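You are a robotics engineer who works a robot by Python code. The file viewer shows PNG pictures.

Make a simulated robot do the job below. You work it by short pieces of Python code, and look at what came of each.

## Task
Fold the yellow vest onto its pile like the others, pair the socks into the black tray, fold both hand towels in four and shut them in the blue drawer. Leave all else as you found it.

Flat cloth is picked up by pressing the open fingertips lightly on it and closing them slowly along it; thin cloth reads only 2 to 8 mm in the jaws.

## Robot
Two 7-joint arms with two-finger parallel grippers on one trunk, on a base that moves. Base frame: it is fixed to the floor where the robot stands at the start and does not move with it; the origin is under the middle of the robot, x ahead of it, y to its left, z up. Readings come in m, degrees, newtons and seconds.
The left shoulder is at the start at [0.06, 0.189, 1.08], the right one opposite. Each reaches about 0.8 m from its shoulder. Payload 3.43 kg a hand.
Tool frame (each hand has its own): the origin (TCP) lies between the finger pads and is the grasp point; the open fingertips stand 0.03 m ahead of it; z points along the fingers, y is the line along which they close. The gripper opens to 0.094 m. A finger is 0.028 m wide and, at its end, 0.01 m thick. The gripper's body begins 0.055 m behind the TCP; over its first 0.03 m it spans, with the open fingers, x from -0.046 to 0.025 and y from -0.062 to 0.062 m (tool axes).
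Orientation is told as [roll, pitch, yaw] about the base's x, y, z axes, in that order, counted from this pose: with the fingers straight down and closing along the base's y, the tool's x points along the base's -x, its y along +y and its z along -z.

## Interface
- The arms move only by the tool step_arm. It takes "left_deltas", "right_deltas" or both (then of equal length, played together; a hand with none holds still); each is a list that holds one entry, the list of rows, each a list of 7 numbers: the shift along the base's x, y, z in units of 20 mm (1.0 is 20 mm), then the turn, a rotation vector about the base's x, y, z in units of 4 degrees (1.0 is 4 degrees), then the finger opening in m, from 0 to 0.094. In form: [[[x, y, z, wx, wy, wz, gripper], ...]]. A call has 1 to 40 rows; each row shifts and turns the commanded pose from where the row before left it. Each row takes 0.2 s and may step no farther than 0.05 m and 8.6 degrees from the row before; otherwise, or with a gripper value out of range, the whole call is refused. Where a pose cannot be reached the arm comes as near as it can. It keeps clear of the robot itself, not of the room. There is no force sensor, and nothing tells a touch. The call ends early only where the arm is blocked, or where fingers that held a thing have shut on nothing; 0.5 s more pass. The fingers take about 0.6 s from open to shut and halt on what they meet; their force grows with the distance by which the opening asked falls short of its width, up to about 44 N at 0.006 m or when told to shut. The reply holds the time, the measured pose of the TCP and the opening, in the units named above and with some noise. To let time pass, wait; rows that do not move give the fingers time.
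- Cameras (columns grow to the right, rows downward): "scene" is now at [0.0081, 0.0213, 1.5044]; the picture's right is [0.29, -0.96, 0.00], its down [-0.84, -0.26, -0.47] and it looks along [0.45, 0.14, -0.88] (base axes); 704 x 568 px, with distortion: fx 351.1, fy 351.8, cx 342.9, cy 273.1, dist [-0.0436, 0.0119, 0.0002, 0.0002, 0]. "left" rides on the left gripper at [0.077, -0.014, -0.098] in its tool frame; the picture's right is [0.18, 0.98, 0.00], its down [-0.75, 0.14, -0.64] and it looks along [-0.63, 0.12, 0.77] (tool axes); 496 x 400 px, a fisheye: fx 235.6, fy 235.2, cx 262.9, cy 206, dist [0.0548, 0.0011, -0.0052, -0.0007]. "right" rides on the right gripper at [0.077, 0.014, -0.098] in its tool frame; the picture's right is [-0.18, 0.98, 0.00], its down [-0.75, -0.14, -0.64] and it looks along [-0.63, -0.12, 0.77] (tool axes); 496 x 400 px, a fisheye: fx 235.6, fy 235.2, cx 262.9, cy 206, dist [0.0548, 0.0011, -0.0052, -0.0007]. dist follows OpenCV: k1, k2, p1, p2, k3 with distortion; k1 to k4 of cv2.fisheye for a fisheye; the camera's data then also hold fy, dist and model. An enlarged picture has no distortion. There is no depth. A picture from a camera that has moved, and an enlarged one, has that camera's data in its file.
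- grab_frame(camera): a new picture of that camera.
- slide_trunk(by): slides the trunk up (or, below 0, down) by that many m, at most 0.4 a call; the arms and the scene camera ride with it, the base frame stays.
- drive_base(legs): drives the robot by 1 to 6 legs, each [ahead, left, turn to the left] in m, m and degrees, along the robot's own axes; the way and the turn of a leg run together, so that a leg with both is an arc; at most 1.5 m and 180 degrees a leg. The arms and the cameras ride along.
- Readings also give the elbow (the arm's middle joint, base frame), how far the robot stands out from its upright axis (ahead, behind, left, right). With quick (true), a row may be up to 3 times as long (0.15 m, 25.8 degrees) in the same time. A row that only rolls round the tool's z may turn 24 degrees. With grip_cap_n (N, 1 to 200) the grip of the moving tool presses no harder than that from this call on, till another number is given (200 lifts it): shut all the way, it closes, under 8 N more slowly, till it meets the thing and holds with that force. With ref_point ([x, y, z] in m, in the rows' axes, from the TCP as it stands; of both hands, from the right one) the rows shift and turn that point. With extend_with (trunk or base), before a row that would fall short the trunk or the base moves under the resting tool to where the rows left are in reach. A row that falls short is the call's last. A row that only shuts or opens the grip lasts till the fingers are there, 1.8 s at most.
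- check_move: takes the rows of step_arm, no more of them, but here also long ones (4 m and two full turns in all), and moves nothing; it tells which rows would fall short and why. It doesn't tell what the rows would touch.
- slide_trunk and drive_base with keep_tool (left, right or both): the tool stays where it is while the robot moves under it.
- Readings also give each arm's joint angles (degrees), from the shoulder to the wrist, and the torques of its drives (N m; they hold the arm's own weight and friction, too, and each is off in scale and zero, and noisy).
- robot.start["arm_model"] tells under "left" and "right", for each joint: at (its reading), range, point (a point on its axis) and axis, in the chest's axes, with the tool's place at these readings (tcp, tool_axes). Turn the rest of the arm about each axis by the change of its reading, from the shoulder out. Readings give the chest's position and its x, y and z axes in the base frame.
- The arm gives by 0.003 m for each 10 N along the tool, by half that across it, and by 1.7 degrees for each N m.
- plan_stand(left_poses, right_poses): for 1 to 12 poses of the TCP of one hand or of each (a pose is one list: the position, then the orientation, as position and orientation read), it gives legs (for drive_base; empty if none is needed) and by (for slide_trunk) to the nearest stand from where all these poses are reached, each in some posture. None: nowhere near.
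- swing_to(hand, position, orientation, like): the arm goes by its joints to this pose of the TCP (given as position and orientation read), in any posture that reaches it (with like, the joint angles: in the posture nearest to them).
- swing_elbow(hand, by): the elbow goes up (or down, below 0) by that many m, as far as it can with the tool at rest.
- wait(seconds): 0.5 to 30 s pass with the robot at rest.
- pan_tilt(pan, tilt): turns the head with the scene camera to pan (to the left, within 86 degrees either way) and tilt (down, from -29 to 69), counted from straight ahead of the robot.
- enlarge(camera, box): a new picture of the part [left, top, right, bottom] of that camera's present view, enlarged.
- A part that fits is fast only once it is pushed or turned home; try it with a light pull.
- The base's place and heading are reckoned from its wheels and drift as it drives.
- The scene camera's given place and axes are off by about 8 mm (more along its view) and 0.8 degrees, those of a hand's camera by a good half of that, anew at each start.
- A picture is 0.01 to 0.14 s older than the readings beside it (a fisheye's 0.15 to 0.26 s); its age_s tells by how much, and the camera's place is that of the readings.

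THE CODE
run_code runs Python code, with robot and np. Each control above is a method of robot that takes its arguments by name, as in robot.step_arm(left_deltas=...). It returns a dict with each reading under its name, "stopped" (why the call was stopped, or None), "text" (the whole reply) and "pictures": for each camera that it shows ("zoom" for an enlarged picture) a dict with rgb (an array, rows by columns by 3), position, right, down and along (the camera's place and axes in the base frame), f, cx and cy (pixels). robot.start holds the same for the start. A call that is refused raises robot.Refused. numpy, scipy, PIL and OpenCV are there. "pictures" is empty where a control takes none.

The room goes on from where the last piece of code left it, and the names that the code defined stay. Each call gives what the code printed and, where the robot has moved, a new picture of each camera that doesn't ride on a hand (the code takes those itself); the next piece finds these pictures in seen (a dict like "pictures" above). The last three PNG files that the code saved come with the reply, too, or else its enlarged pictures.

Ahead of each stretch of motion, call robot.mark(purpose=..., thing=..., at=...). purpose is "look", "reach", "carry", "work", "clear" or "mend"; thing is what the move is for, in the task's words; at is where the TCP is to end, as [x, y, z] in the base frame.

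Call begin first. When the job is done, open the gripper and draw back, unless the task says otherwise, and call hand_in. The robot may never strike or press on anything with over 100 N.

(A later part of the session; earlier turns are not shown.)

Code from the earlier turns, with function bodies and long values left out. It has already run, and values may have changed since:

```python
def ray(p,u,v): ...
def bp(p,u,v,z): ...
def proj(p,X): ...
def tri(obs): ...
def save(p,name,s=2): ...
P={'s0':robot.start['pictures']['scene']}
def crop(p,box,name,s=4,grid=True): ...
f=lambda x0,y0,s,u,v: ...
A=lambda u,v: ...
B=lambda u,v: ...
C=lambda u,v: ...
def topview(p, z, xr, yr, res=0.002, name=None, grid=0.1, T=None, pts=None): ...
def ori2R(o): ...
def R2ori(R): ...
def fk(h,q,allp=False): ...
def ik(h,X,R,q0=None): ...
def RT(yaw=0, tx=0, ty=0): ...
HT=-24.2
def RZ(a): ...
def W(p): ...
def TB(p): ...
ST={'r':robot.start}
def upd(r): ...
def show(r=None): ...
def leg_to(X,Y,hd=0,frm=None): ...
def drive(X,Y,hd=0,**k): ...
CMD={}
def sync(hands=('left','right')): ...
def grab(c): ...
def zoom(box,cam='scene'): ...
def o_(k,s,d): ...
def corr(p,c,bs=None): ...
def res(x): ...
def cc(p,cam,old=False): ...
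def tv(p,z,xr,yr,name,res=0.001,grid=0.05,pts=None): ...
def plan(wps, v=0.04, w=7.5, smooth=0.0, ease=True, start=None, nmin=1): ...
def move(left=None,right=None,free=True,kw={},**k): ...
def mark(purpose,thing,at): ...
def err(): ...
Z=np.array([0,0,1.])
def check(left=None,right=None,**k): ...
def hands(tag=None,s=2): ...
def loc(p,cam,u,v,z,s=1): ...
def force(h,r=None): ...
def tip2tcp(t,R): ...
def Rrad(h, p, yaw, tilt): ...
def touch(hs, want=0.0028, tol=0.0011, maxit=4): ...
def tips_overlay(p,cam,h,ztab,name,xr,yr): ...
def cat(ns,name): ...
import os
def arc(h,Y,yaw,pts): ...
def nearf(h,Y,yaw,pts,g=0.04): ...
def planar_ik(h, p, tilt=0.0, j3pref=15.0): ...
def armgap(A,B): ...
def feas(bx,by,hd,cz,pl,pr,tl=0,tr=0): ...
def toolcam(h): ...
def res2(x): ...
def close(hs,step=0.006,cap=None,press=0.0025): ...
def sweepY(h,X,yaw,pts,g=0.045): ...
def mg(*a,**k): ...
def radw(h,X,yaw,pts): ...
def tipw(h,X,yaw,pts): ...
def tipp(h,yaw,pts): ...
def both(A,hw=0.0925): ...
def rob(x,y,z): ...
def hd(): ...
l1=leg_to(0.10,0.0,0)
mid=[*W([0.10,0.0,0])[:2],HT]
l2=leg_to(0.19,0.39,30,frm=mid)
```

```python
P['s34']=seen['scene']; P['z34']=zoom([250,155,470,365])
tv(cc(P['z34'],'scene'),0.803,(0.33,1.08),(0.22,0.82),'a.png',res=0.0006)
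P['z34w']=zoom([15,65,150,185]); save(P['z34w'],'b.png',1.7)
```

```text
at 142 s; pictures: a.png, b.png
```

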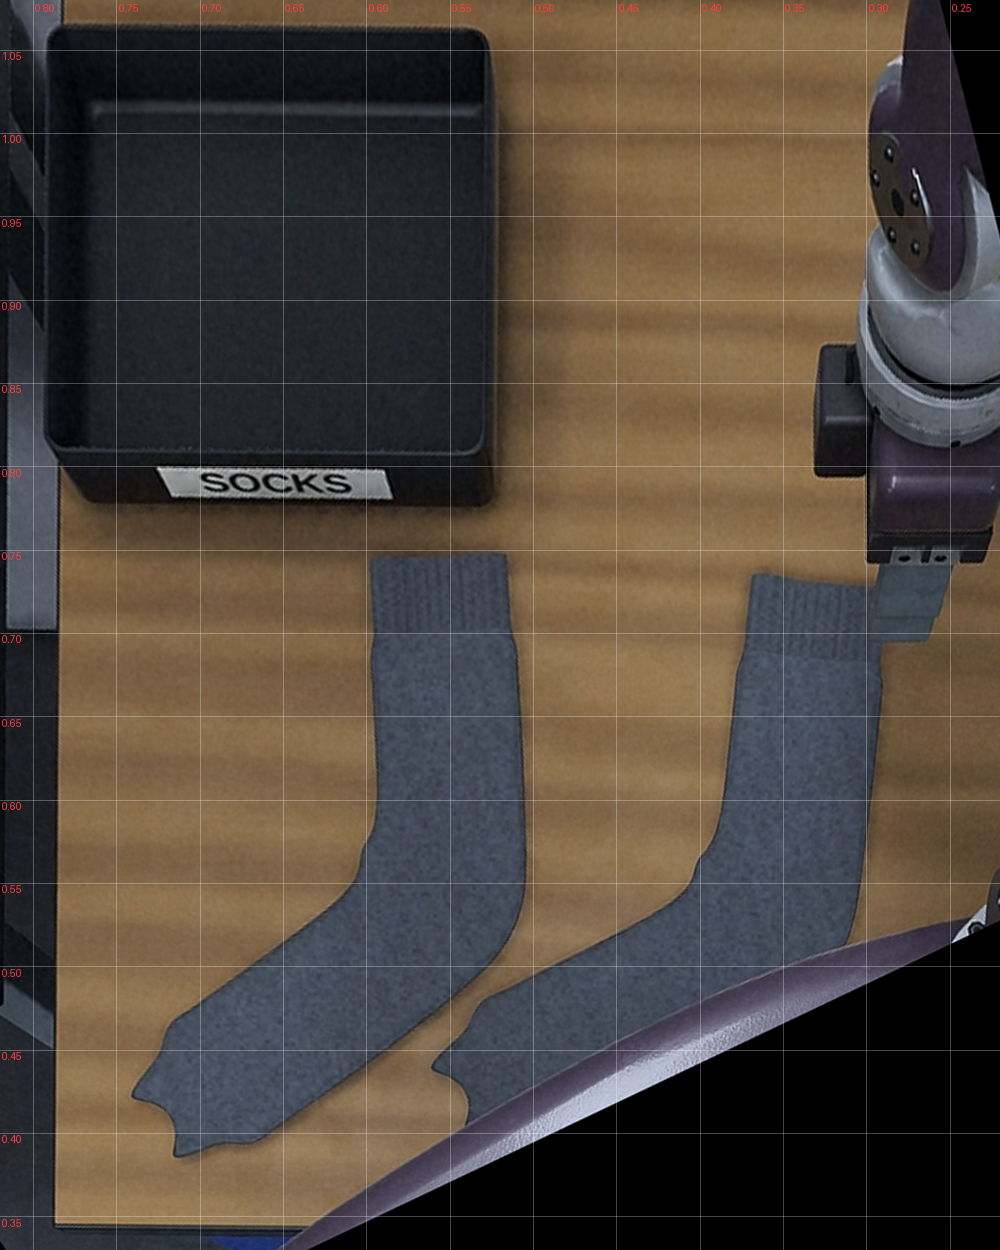

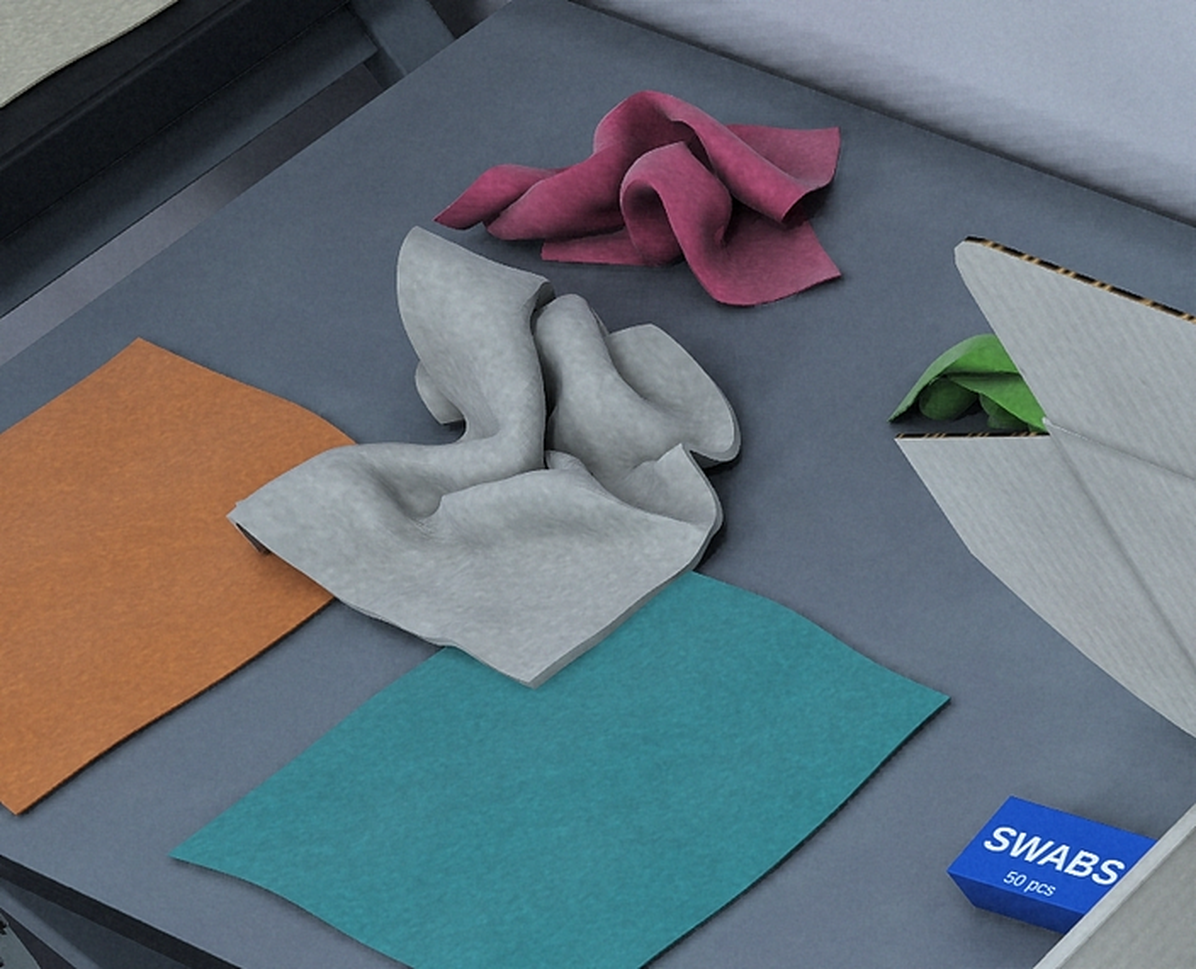

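```python
U=lambda a: np.array([np.cos(np.radians(a)),np.sin(np.radians(a)),0])
cB=np.array([0.731,0.328,0]);cA=np.array([0.746,0.5565,0]);tB=np.array([0.419,0.55,0])
dR=U(174.5); dL=U(117-180)   # directions from each end into the sock
pr=cB+0.034*dR; pl=tB+0.040*dL
wl=[([0.40,0.58,0.93],RT(15),0.045),(pl+Z*0.88,RT(27),None),(pl+Z*0.848,None,None)]
wr=[([0.68,0.33,0.93],RT(86),0.045),(pr+Z*0.88,RT(84.5),None),(pr+Z*0.85,None,None)]
TS=lambda p: RZ(8.8)@(np.array(p)-cB)+cA
r=check(left=wl+[(TS(pl)+Z*0.92,RT(35.8),None),(TS(pl)+Z*0.838,None,None)],right=wr+[(TS(pr)+Z*0.92,RT(93.3),None),(TS(pr)+Z*0.84,None,None)],smooth=0.3)
if 'every row' in r['text']:
    mark('reach','socks',pr+Z*0.836)
    move(left=wl,right=wr,smooth=0.6); show()
    L,R=hands('35')
    tips_overlay(L,'left','left',0.804,'a.png',0.1,0.12); tips_overlay(R,'right','right',0.806,'d.png',0.1,0.12)
    cat(['a.png','d.png'],'a.png'); os.remove('d.png')
```

```text
22 rows: every row is in reach
t 146.4 stopped None | base [0.1842 0.3992] 30.6 chest z 1.3472 out [0.46, 0.26, 0.28, 0.4]
  left [0.437  0.5152 0.8479] [ 0.2  0.2 26.8] w 0.045 q [-45.0, 74.3, 26.6, 85.3, 0.2, -6.1, 41.1] tq [0.38, -13.04, -6.52, -0.31, 0.09, 0.13, 0.04]
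  right [0.6967 0.332  0.8492] [ 0.1 -0.1 84.8] w 0.0447 q [20.4, 90.5, -4.8, 90.9, 2.4, 3.4, -77.1] tq [0.1, -21.59, -7.68, -1.2, 0.12, 0.11, 0.08]
at 146 s; pictures: scene, b.png, c.png, a.png
```

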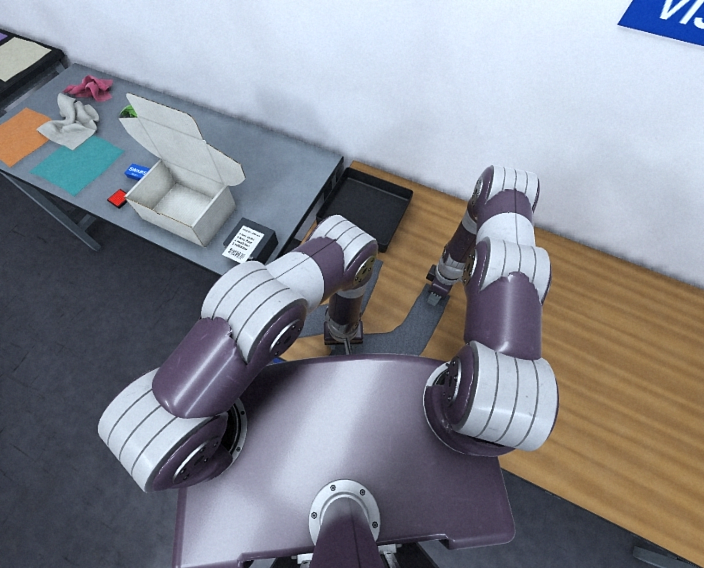

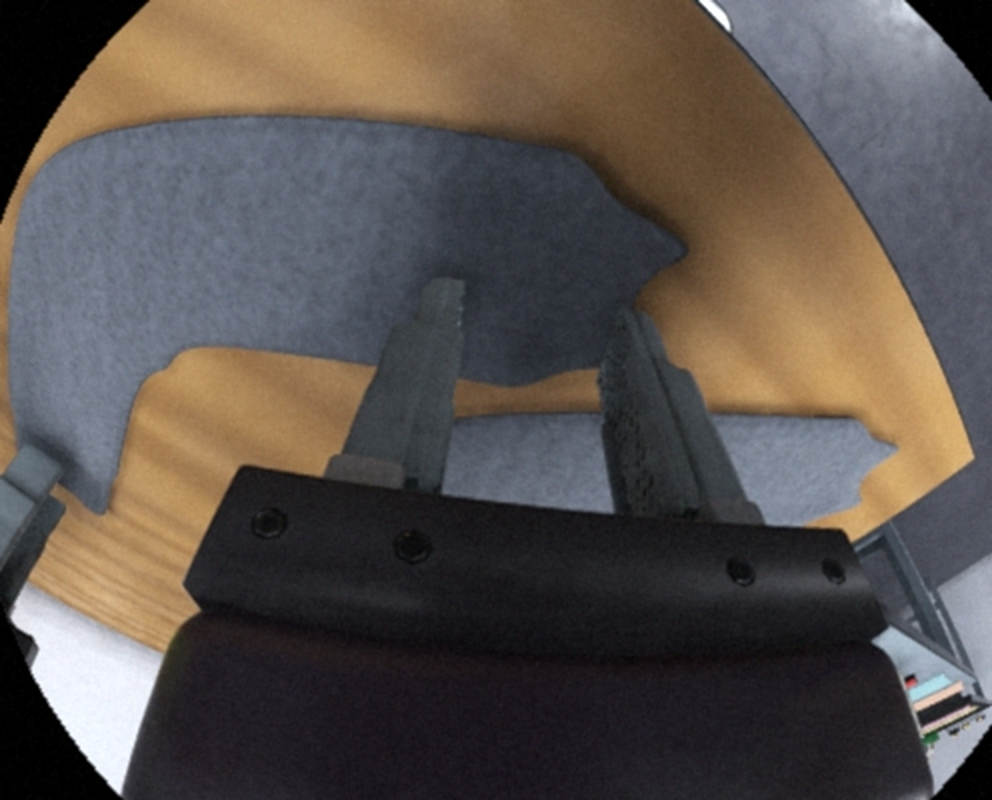

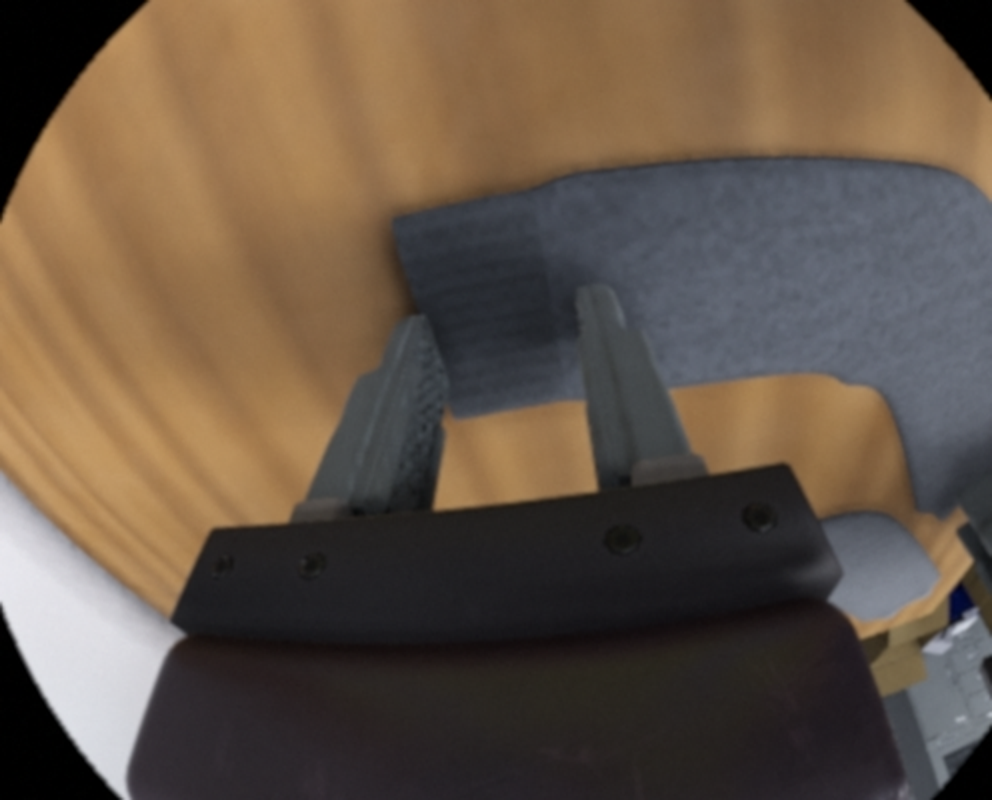

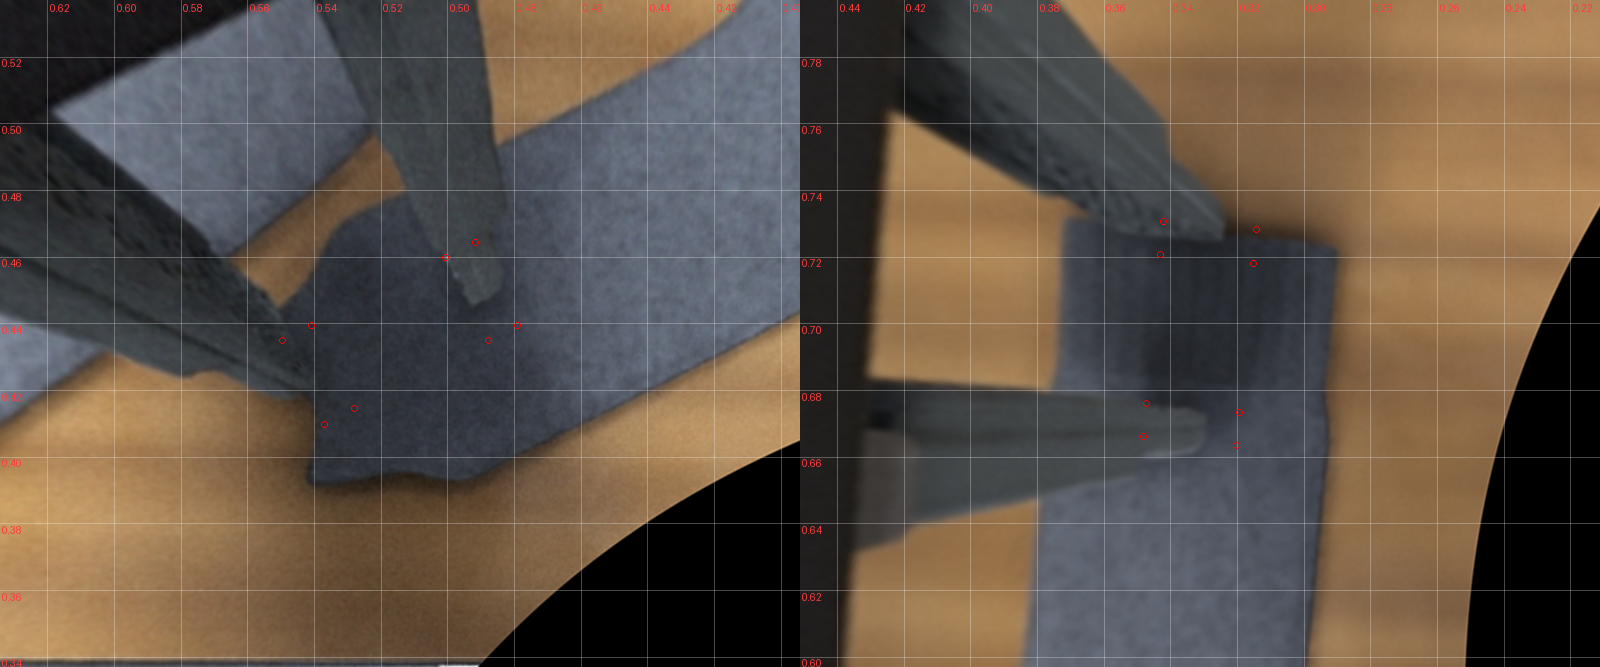

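```python
def close(hs,step=0.005,toward={},press=0.0025,gend=0.012):
    # toward[h]: unit vector to the finger that is to stay where it is
    for it in range(4):
        g0={h:CMD[h][2] for h in hs}; n=max(0,int(np.ceil((max(g0.values())-gend)/step-1e-6)))
        rows={};pos={}
        for h in hs:
            gs=list(np.linspace(g0[h],min(gend,g0[h]),n+1)[1:])+[0.0]; gp=g0[h]; rows[h]=[]; pos[h]=CMD[h][0].copy()
            for i,g in enumerate(gs):
                d=toward.get(h,np.zeros(3))*((gp-g)/2 if g>0 else 0)-(Z*press if (it>0 and i==0) else 0); gp=g
                rows[h].append([*map(float,W(d)/0.02),0,0,0,float(g)]); pos[h]+=d
        r=upd(robot.step_arm(**{h+'_deltas':[rows[h]] for h in hs}))
        if not r['stopped']:
            for h in hs: CMD[h][0]=pos[h]; CMD[h][2]=0.0
            break
        print(r['stopped'],{h:r[h+'_width'] for h in hs}); sync(hs)
        for h in hs: CMD[h][2]=r[h+'_width']
    print('closed',{h:r[h+'_width'] for h in hs},r['stopped'],err()); return r
pr=pr+0.004*dR
move(left=[(pl+Z*0.831,None,None)],right=[(pr+Z*0.833,None,None)],v=0.008)
touch(['left','right'],want=0.0026)
mark('carry','socks',TS(pr)+Z*0.842)
close(['left','right'],toward={'left':dL,'right':dR})
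L,R=hands('36'); show()
```

```text
give mm {'left': np.float64(0.2), 'right': np.float64(1.0)} z {'left': 0.8312, 'right': 0.834}
  give mm {'left': np.float64(2.3), 'right': np.float64(3.5)} z {'left': 0.8303, 'right': 0.8335}
closed {'left': 0.0039, 'right': 0.0045} None {'left': array([ 0.3, -1.3,  2.4]), 'right': array([1.1, 0.9, 3.3])}
t 155.1 stopped None | base [0.1842 0.3992] 30.6 chest z 1.3472 out [0.45, 0.26, 0.28, 0.38]
  left [0.4449 0.4984 0.8304] [ 0.3 -0.1 27.2] w 0.0039 q [-47.6, 78.9, 24.4, 80.2, 4.1, -3.5, 40.1] tq [0.44, -11.61, -5.71, -0.87, 0.04, -0.14, 0.08]
  right [0.6779 0.3342 0.8333] [ 0.   0.  84.7] w 0.0045 q [19.4, 91.9, -2.6, 90.5, -3.8, 0.2, -69.8] tq [-0.31, -15.4, -4.7, -0.19, 0.0, 0.36, 0.05]
at 155 s; pictures: scene, b.png, c.png
```

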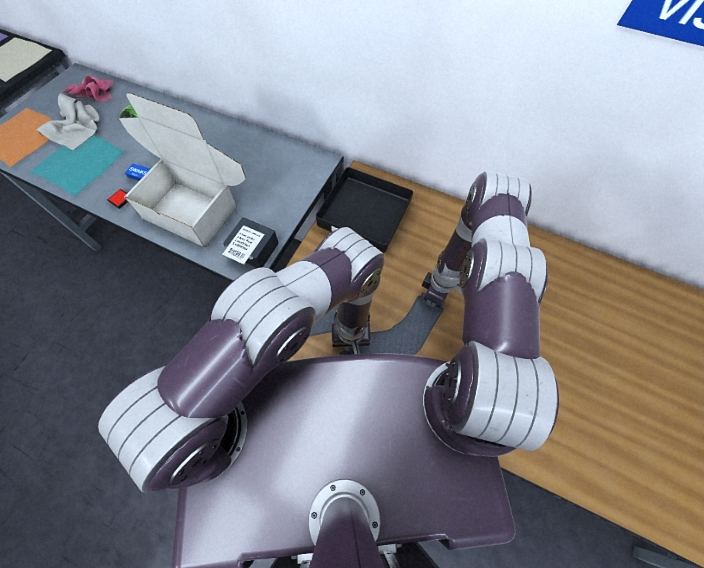

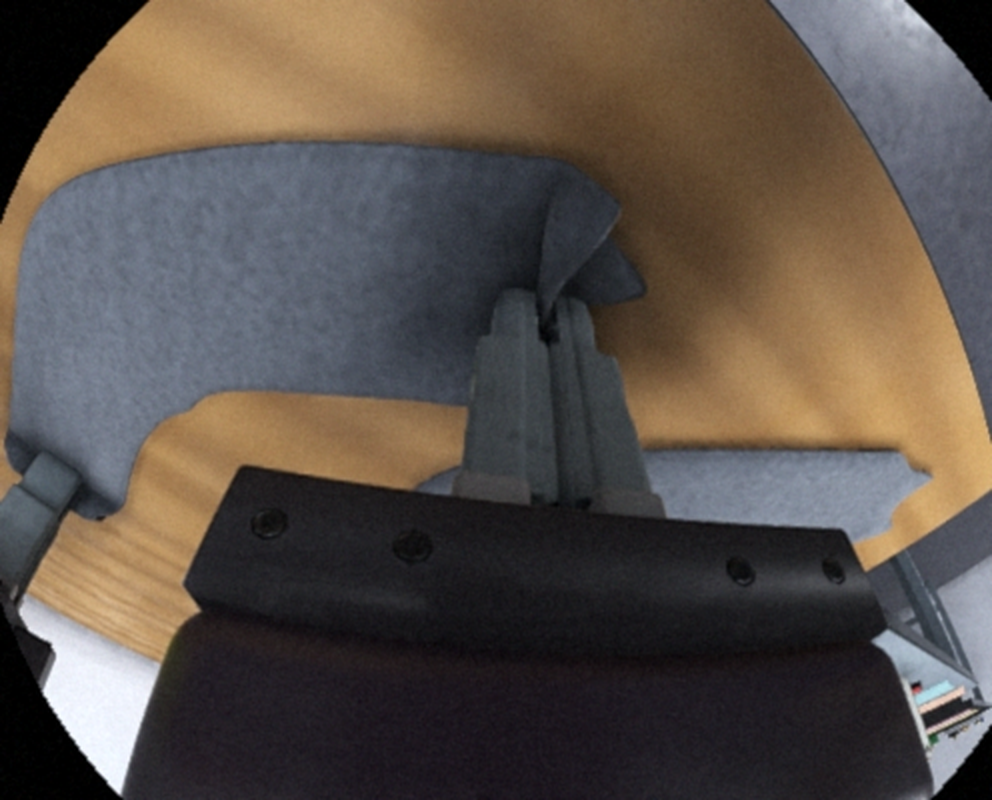

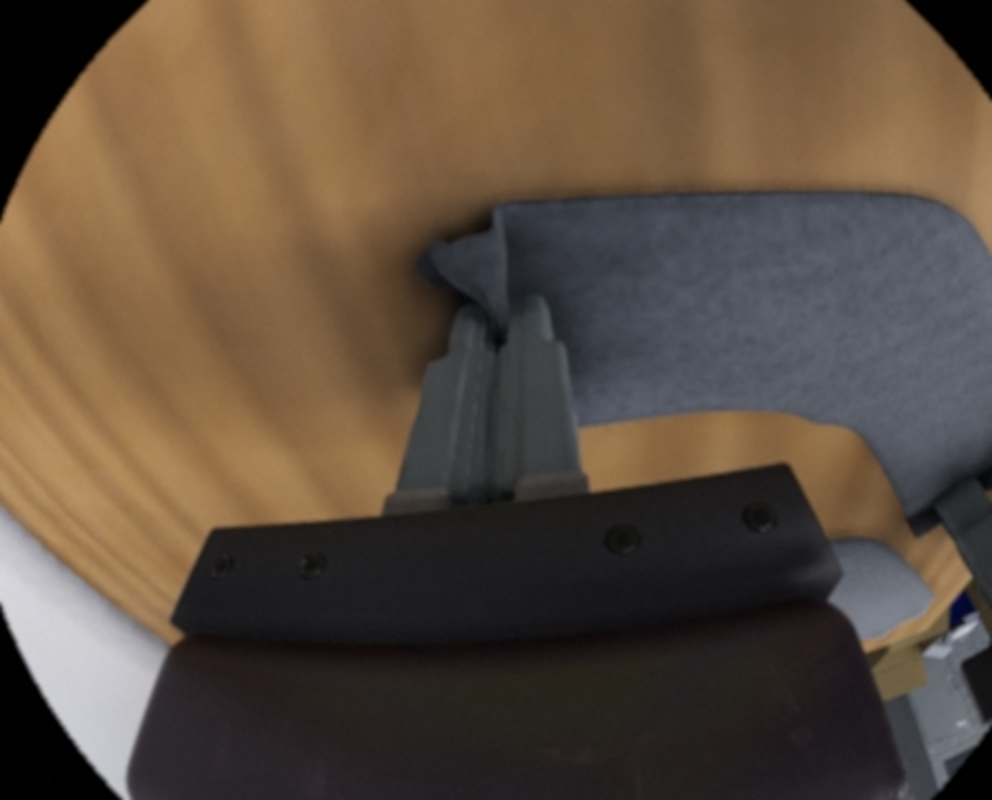

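```python
sync()
a=CMD['left'][0].copy();b=CMD['right'][0].copy(); aA=TS(a);bA=TS(b)
def mixp(p,q,f,dz): return p+(q-p)*f+Z*dz
F=[(0.02,0.03),(0.15,0.075),(0.6,0.08),(0.85,0.045),(1.0,0.012)]
wl=[(mixp(a,aA,f,dz),RT(27+8.8*f),None) for f,dz in F]; wr=[(mixp(b,bA,f,dz),RT(84.5+8.8*f),None) for f,dz in F]
move(left=wl,right=wr,v=0.02,smooth=0.6); show()
L,R=hands('37'); P['z37']=zoom([250,220,420,365]); tv(cc(P['z37'],'scene'),0.805,(0.33,0.83),(0.4,0.82),'a.png',res=0.0005)
```

```text
t 160.1 stopped None | base [0.1842 0.3992] 30.6 chest z 1.347 out [0.57, 0.26, 0.27, 0.26]
  left [0.4368 0.6814 0.8396] [-0.3  0.1 35.5] w 0.0039 q [-13.7, 74.3, 29.8, 80.9, -3.2, -5.1, 22.0] tq [0.39, -13.26, -6.07, -0.24, -0.04, 0.08, 0.09]
  right [0.6914 0.5538 0.8426] [ 0.2  0.2 93.1] w 0.0045 q [-8.0, 100.7, -9.2, 63.4, -0.2, 25.2, -54.4] tq [0.04, -23.98, -9.06, -2.58, 0.05, 0.07, 0.09]
at 160 s; pictures: scene, b.png, c.png, a.png
```

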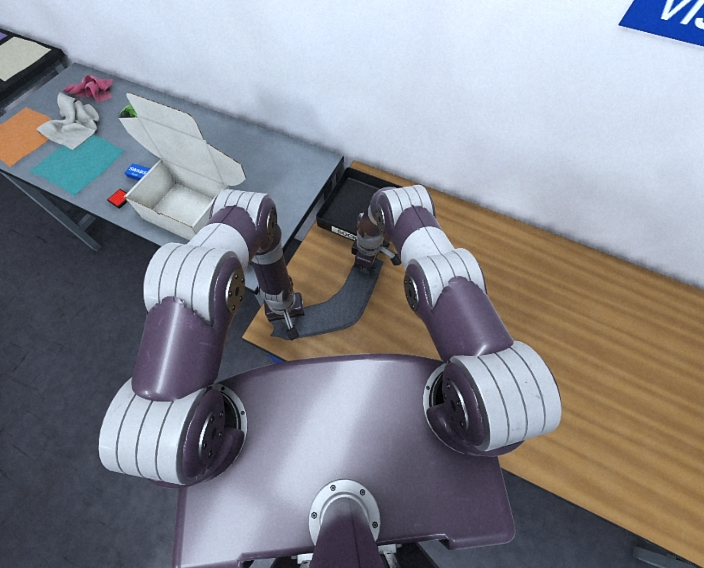

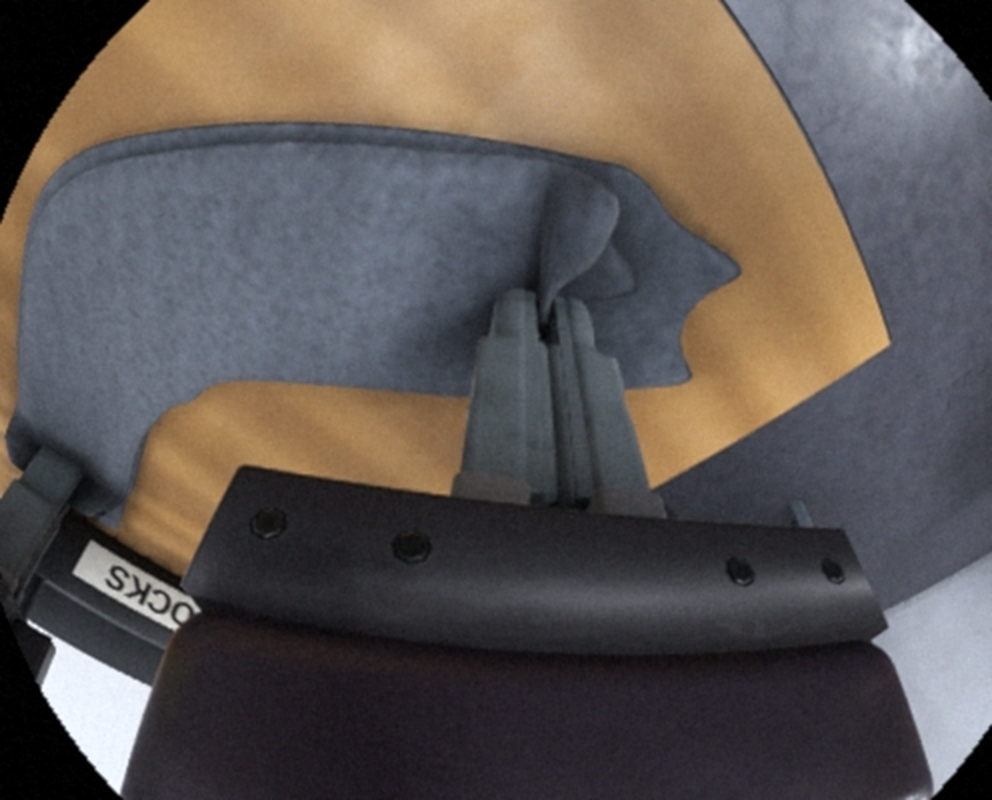

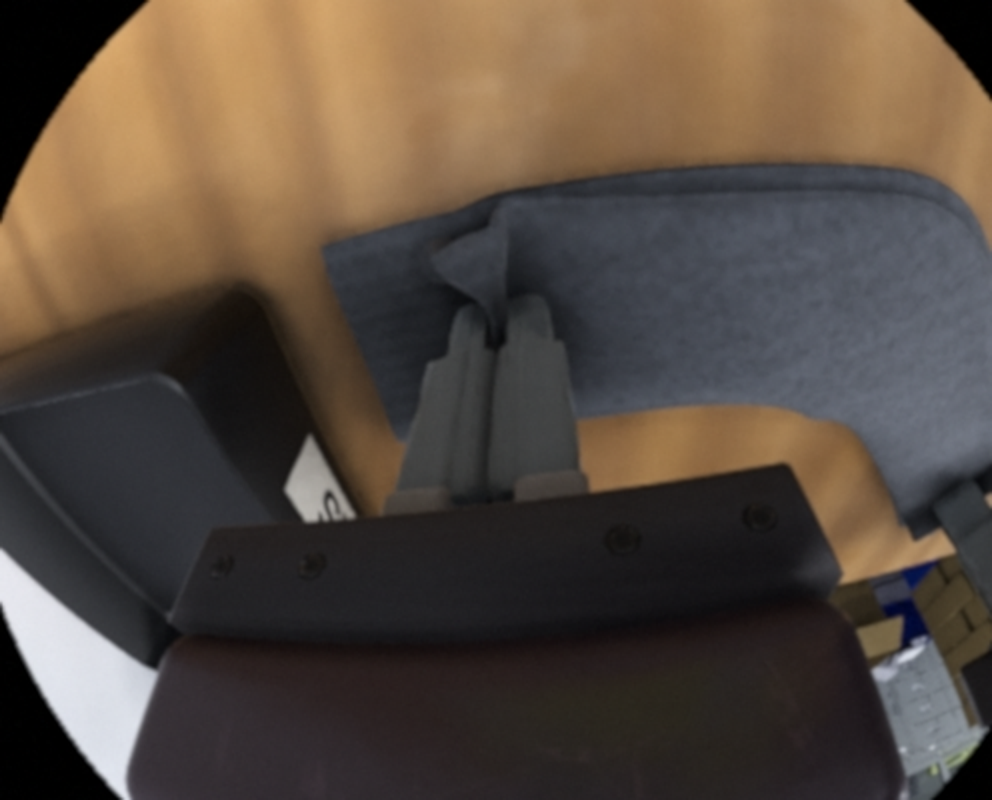

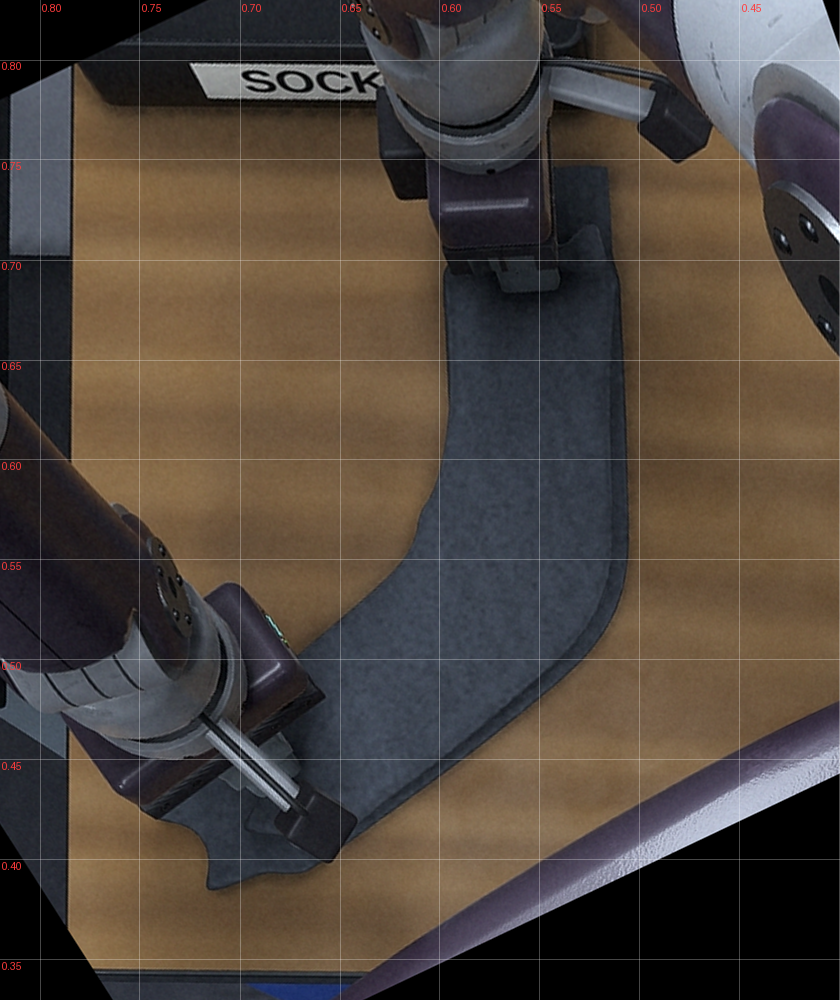

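```python
sync()
oL=-(RZ(8.8)@dL); oR=-(RZ(8.8)@dR)
a=CMD['left'][0].copy();b=CMD['right'][0].copy(); n_=np.array([-0.45,-0.89,0])
a=a+0.003*oL+0.002*n_;b=b+0.003*oR+0.002*n_; a[2]=0.835;b[2]=0.838
move(left=[(a,None,None)],right=[(b,None,None)],v=0.01)
mark('clear','socks',b+Z*0.07)
move(left=[(a+0.006*oL,None,0.016),(a+0.022*oL+Z*0.001,None,0.044),(a+0.03*oL+Z*0.008,None,0.044),(a+0.03*oL+Z*0.05,None,0.044)],
     right=[(b+0.006*oR,None,0.016),(b+0.022*oR+Z*0.001,None,0.044),(b+0.026*oR+Z*0.008,None,0.044),(b+0.02*oR+Z*0.05,None,0.044)],v=0.008,free=False,ease=False)
L,R=hands('38'); show()
```

```text
t 163.1 stopped None | base [0.1842 0.3992] 30.6 chest z 1.347 out [0.59, 0.26, 0.26, 0.26]
  left [0.4162 0.7065 0.8858] [-0.4  0.2 35.5] w 0.0438 q [-7.9, 63.8, 32.8, 90.0, -3.8, -6.7, 16.6] tq [0.5, -12.3, -6.76, -0.52, -0.07, 0.17, 0.1]
  right [0.7127 0.5531 0.8877] [-0.2  0.  93.1] w 0.0435 q [-6.4, 93.6, -9.1, 67.9, -0.3, 27.2, -55.9] tq [-0.09, -23.55, -10.08, -2.95, 0.1, 0.22, 0.08]
at 163 s; pictures: scene, b.png, c.png
```

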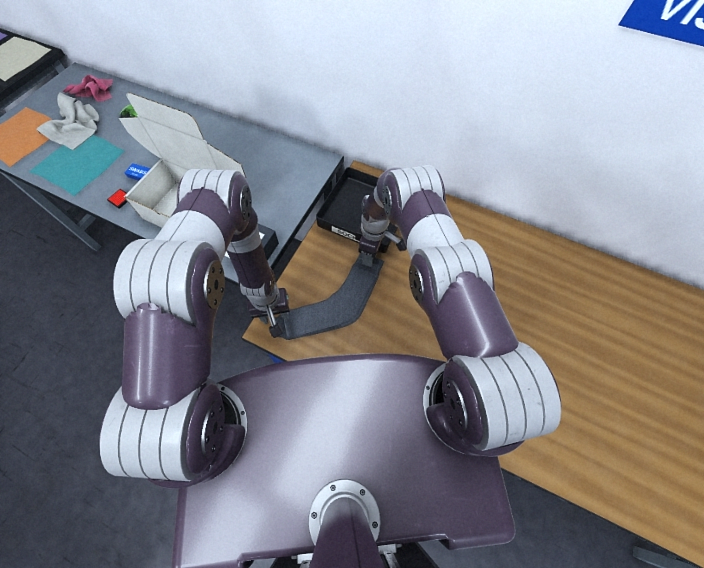

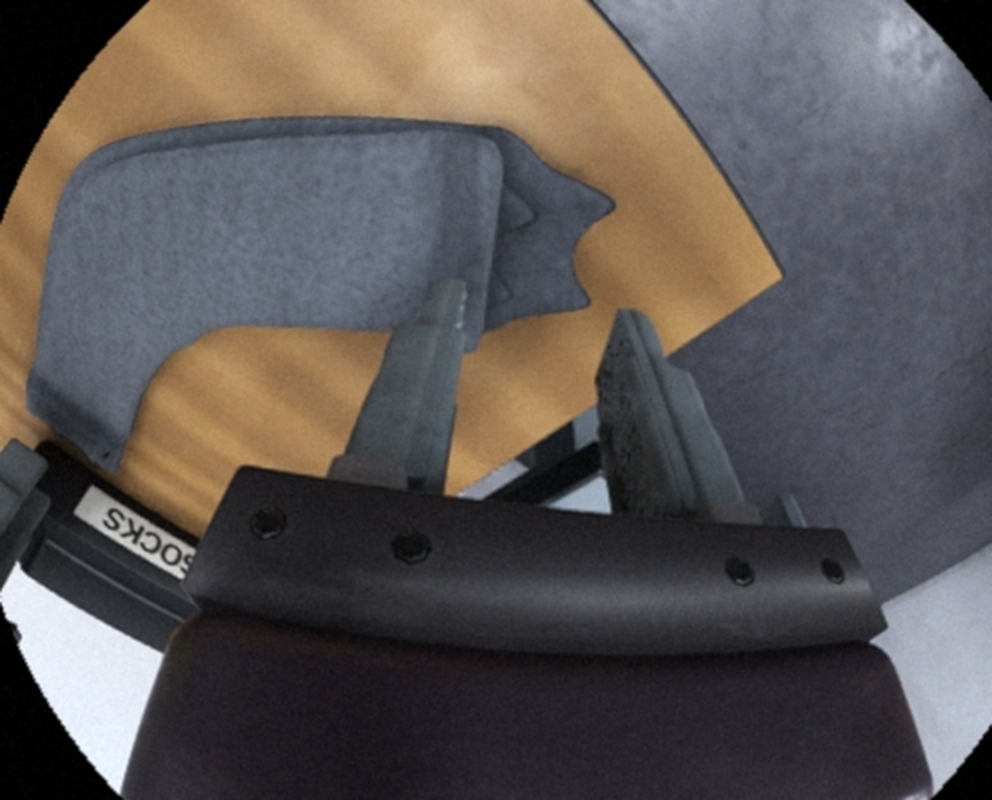

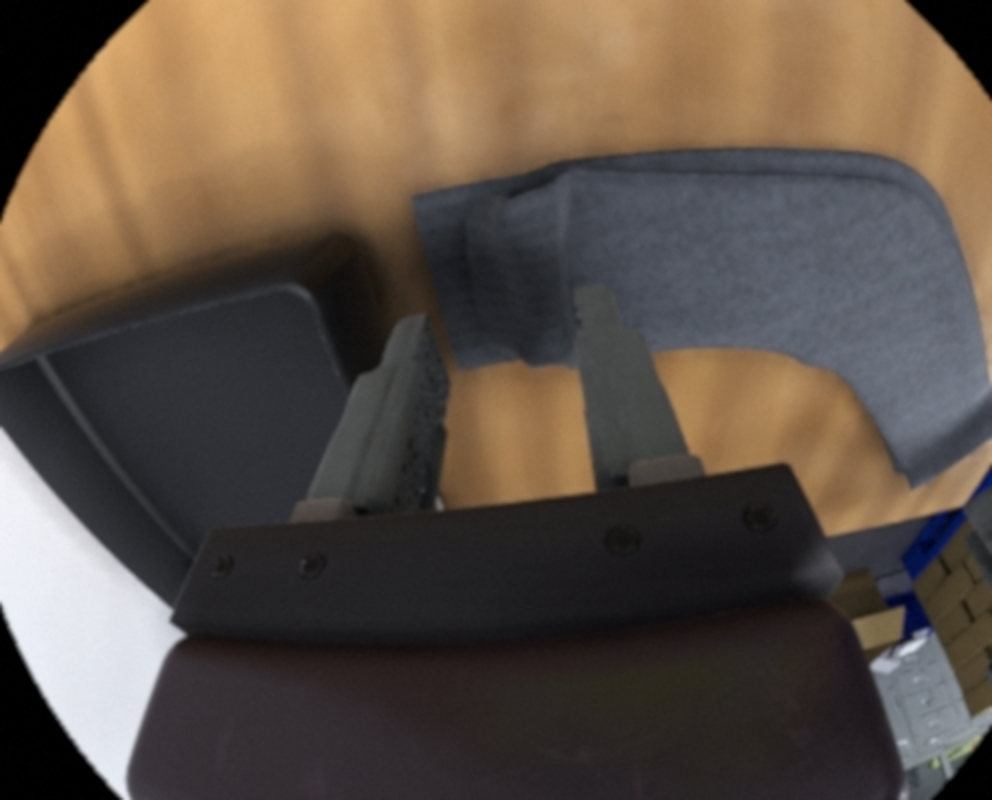

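```python
pl=np.array([0.534,0.565,0])
wl=[([0.47,0.65,0.905],RT(48),0.07),(pl+Z*0.875,RT(63.4),None),(pl+Z*0.848,None,None)]
wr=[(rob(0.46,-0.2,0.96),RT(85),None),(rob(0.36,-0.28,1.02),RT(hd()+35),None),(rob(0.33,-0.30,1.05),RT(hd()+25),None)]
r=check(left=wl+[(pl+Z*0.83,None,None),(pl+Z*1.1,None,None)],right=wr+[(None,None,None)]*2,smooth=0.3)
if 'every row' in r['text']:
    mark('reach','socks',pl+Z*0.833)
    move(left=wl,right=wr,smooth=0.6); show()
    L=grab('left'); save(L,'b.png')
    tips_overlay(L,'left','left',0.805,'a.png',0.13,0.15)
```

```text
17 rows: every row is in reach
t 166.3 stopped None | base [0.1842 0.3992] 30.6 chest z 1.3482 out [0.44, 0.26, 0.28, 0.35]
  left [0.5352 0.5648 0.8477] [ 0.   0.  63.2] w 0.0699 q [-34.5, 78.3, 25.1, 63.8, -0.2, 12.7, 67.3] tq [0.47, -14.86, -7.82, -1.92, 0.02, 0.05, 0.06]
  right [0.6208 0.309  1.0502] [ 0.2  0.2 55.8] w 0.0435 q [22.1, 44.0, 10.3, 126.1, 8.6, -0.2, -55.9] tq [-0.11, -16.94, -6.77, -0.52, 0.1, 0.08, 0.15]
at 166 s; pictures: scene, b.png, a.png
```

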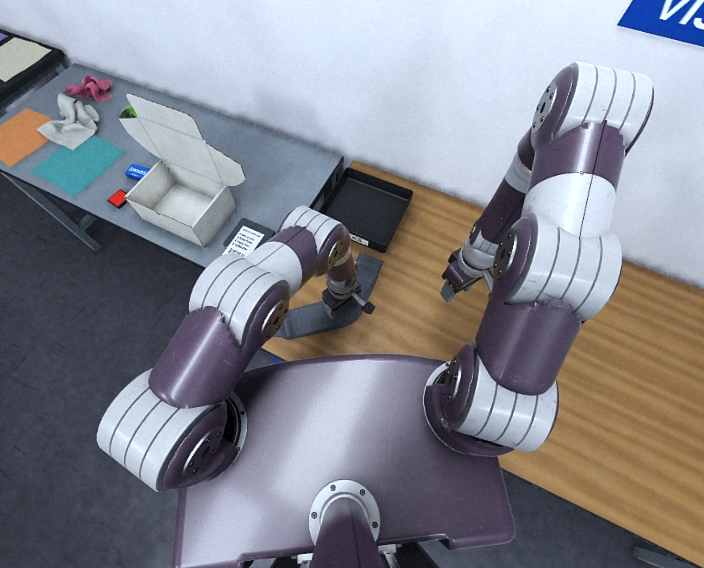

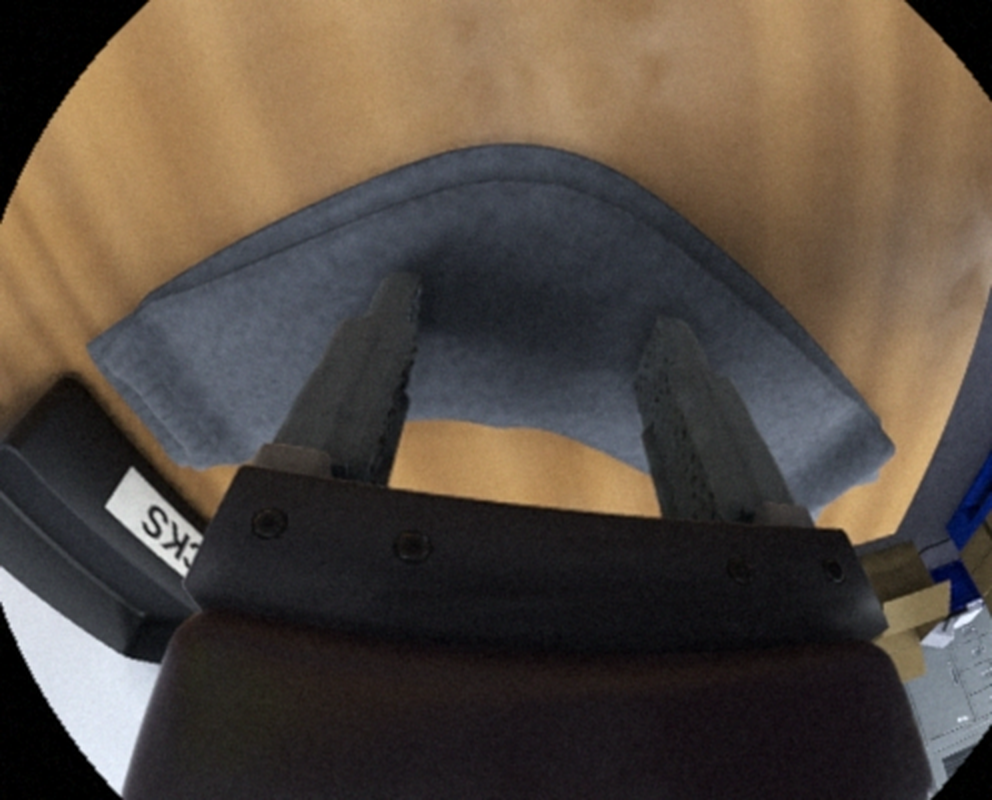

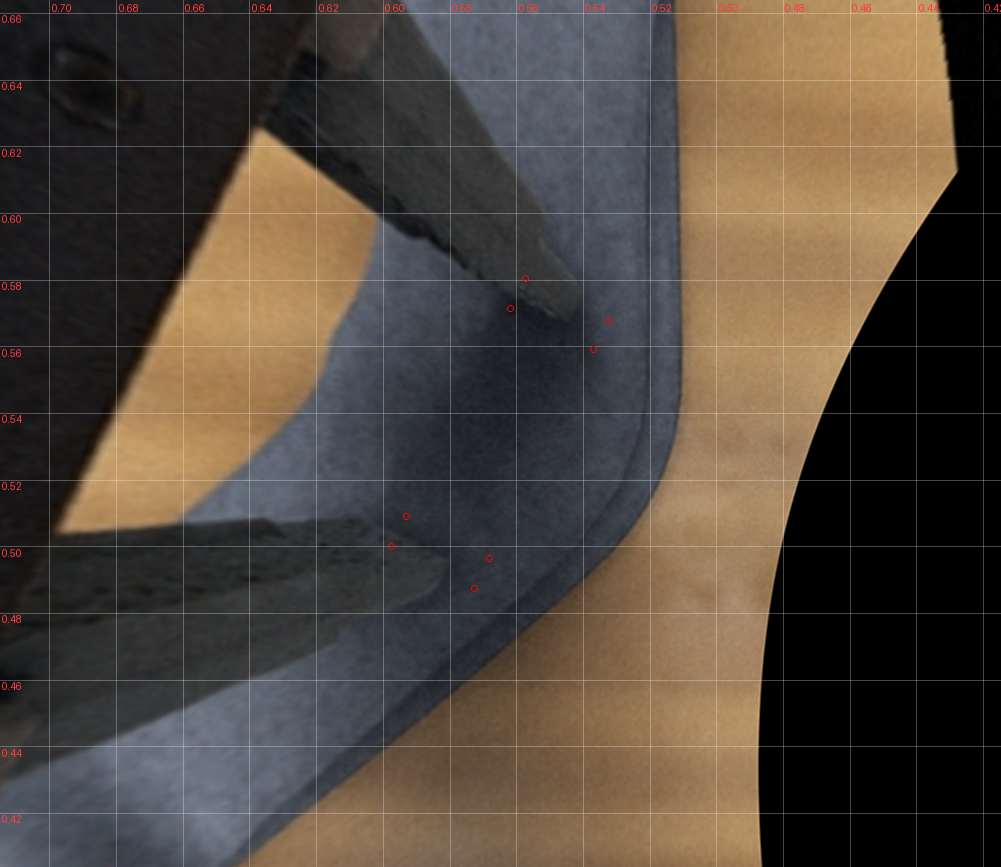

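```python
pl=np.array([0.540,0.576,0])
move(left=[(pl+Z*0.838,None,None),(pl+Z*0.829,None,None)],v=0.008)
touch(['left'],want=0.003)
mark('carry','socks',pl+Z*1.1)
close(['left'],step=0.007)
save(grab('left'),'a.png')
move(left=[(pl+Z*0.87,None,None),(pl+[0.02,0.0,1.10],None,None)],v=0.035,smooth=0.5); show()
L,R=hands('39')
```

```text
give mm {'left': np.float64(2.6)} z {'left': 0.8316}
closed {'left': 0.0072} None {'left': array([ 0. , -0.2,  2.3]), 'right': array([-0.7, -0.1,  0.4])}
t 174.5 stopped None | base [0.1842 0.3992] 30.6 chest z 1.348 out [0.47, 0.26, 0.28, 0.35]
  left [0.5595 0.5766 1.0979] [ 0.1 -0.2 63.7] w 0.0072 q [-32.7, 37.9, 23.2, 88.7, -0.5, 30.1, 66.3] tq [0.76, -13.49, -9.95, -3.62, -0.03, 0.14, -0.01]
  right [0.6208 0.309  1.0503] [ 0.2  0.1 55.8] w 0.0435 q [22.2, 42.1, 13.7, 124.1, 9.0, 0.3, -56.4] tq [-0.05, -16.52, -6.7, -0.98, 0.06, 0.04, 0.13]
at 175 s; pictures: scene, a.png, b.png, c.png
```

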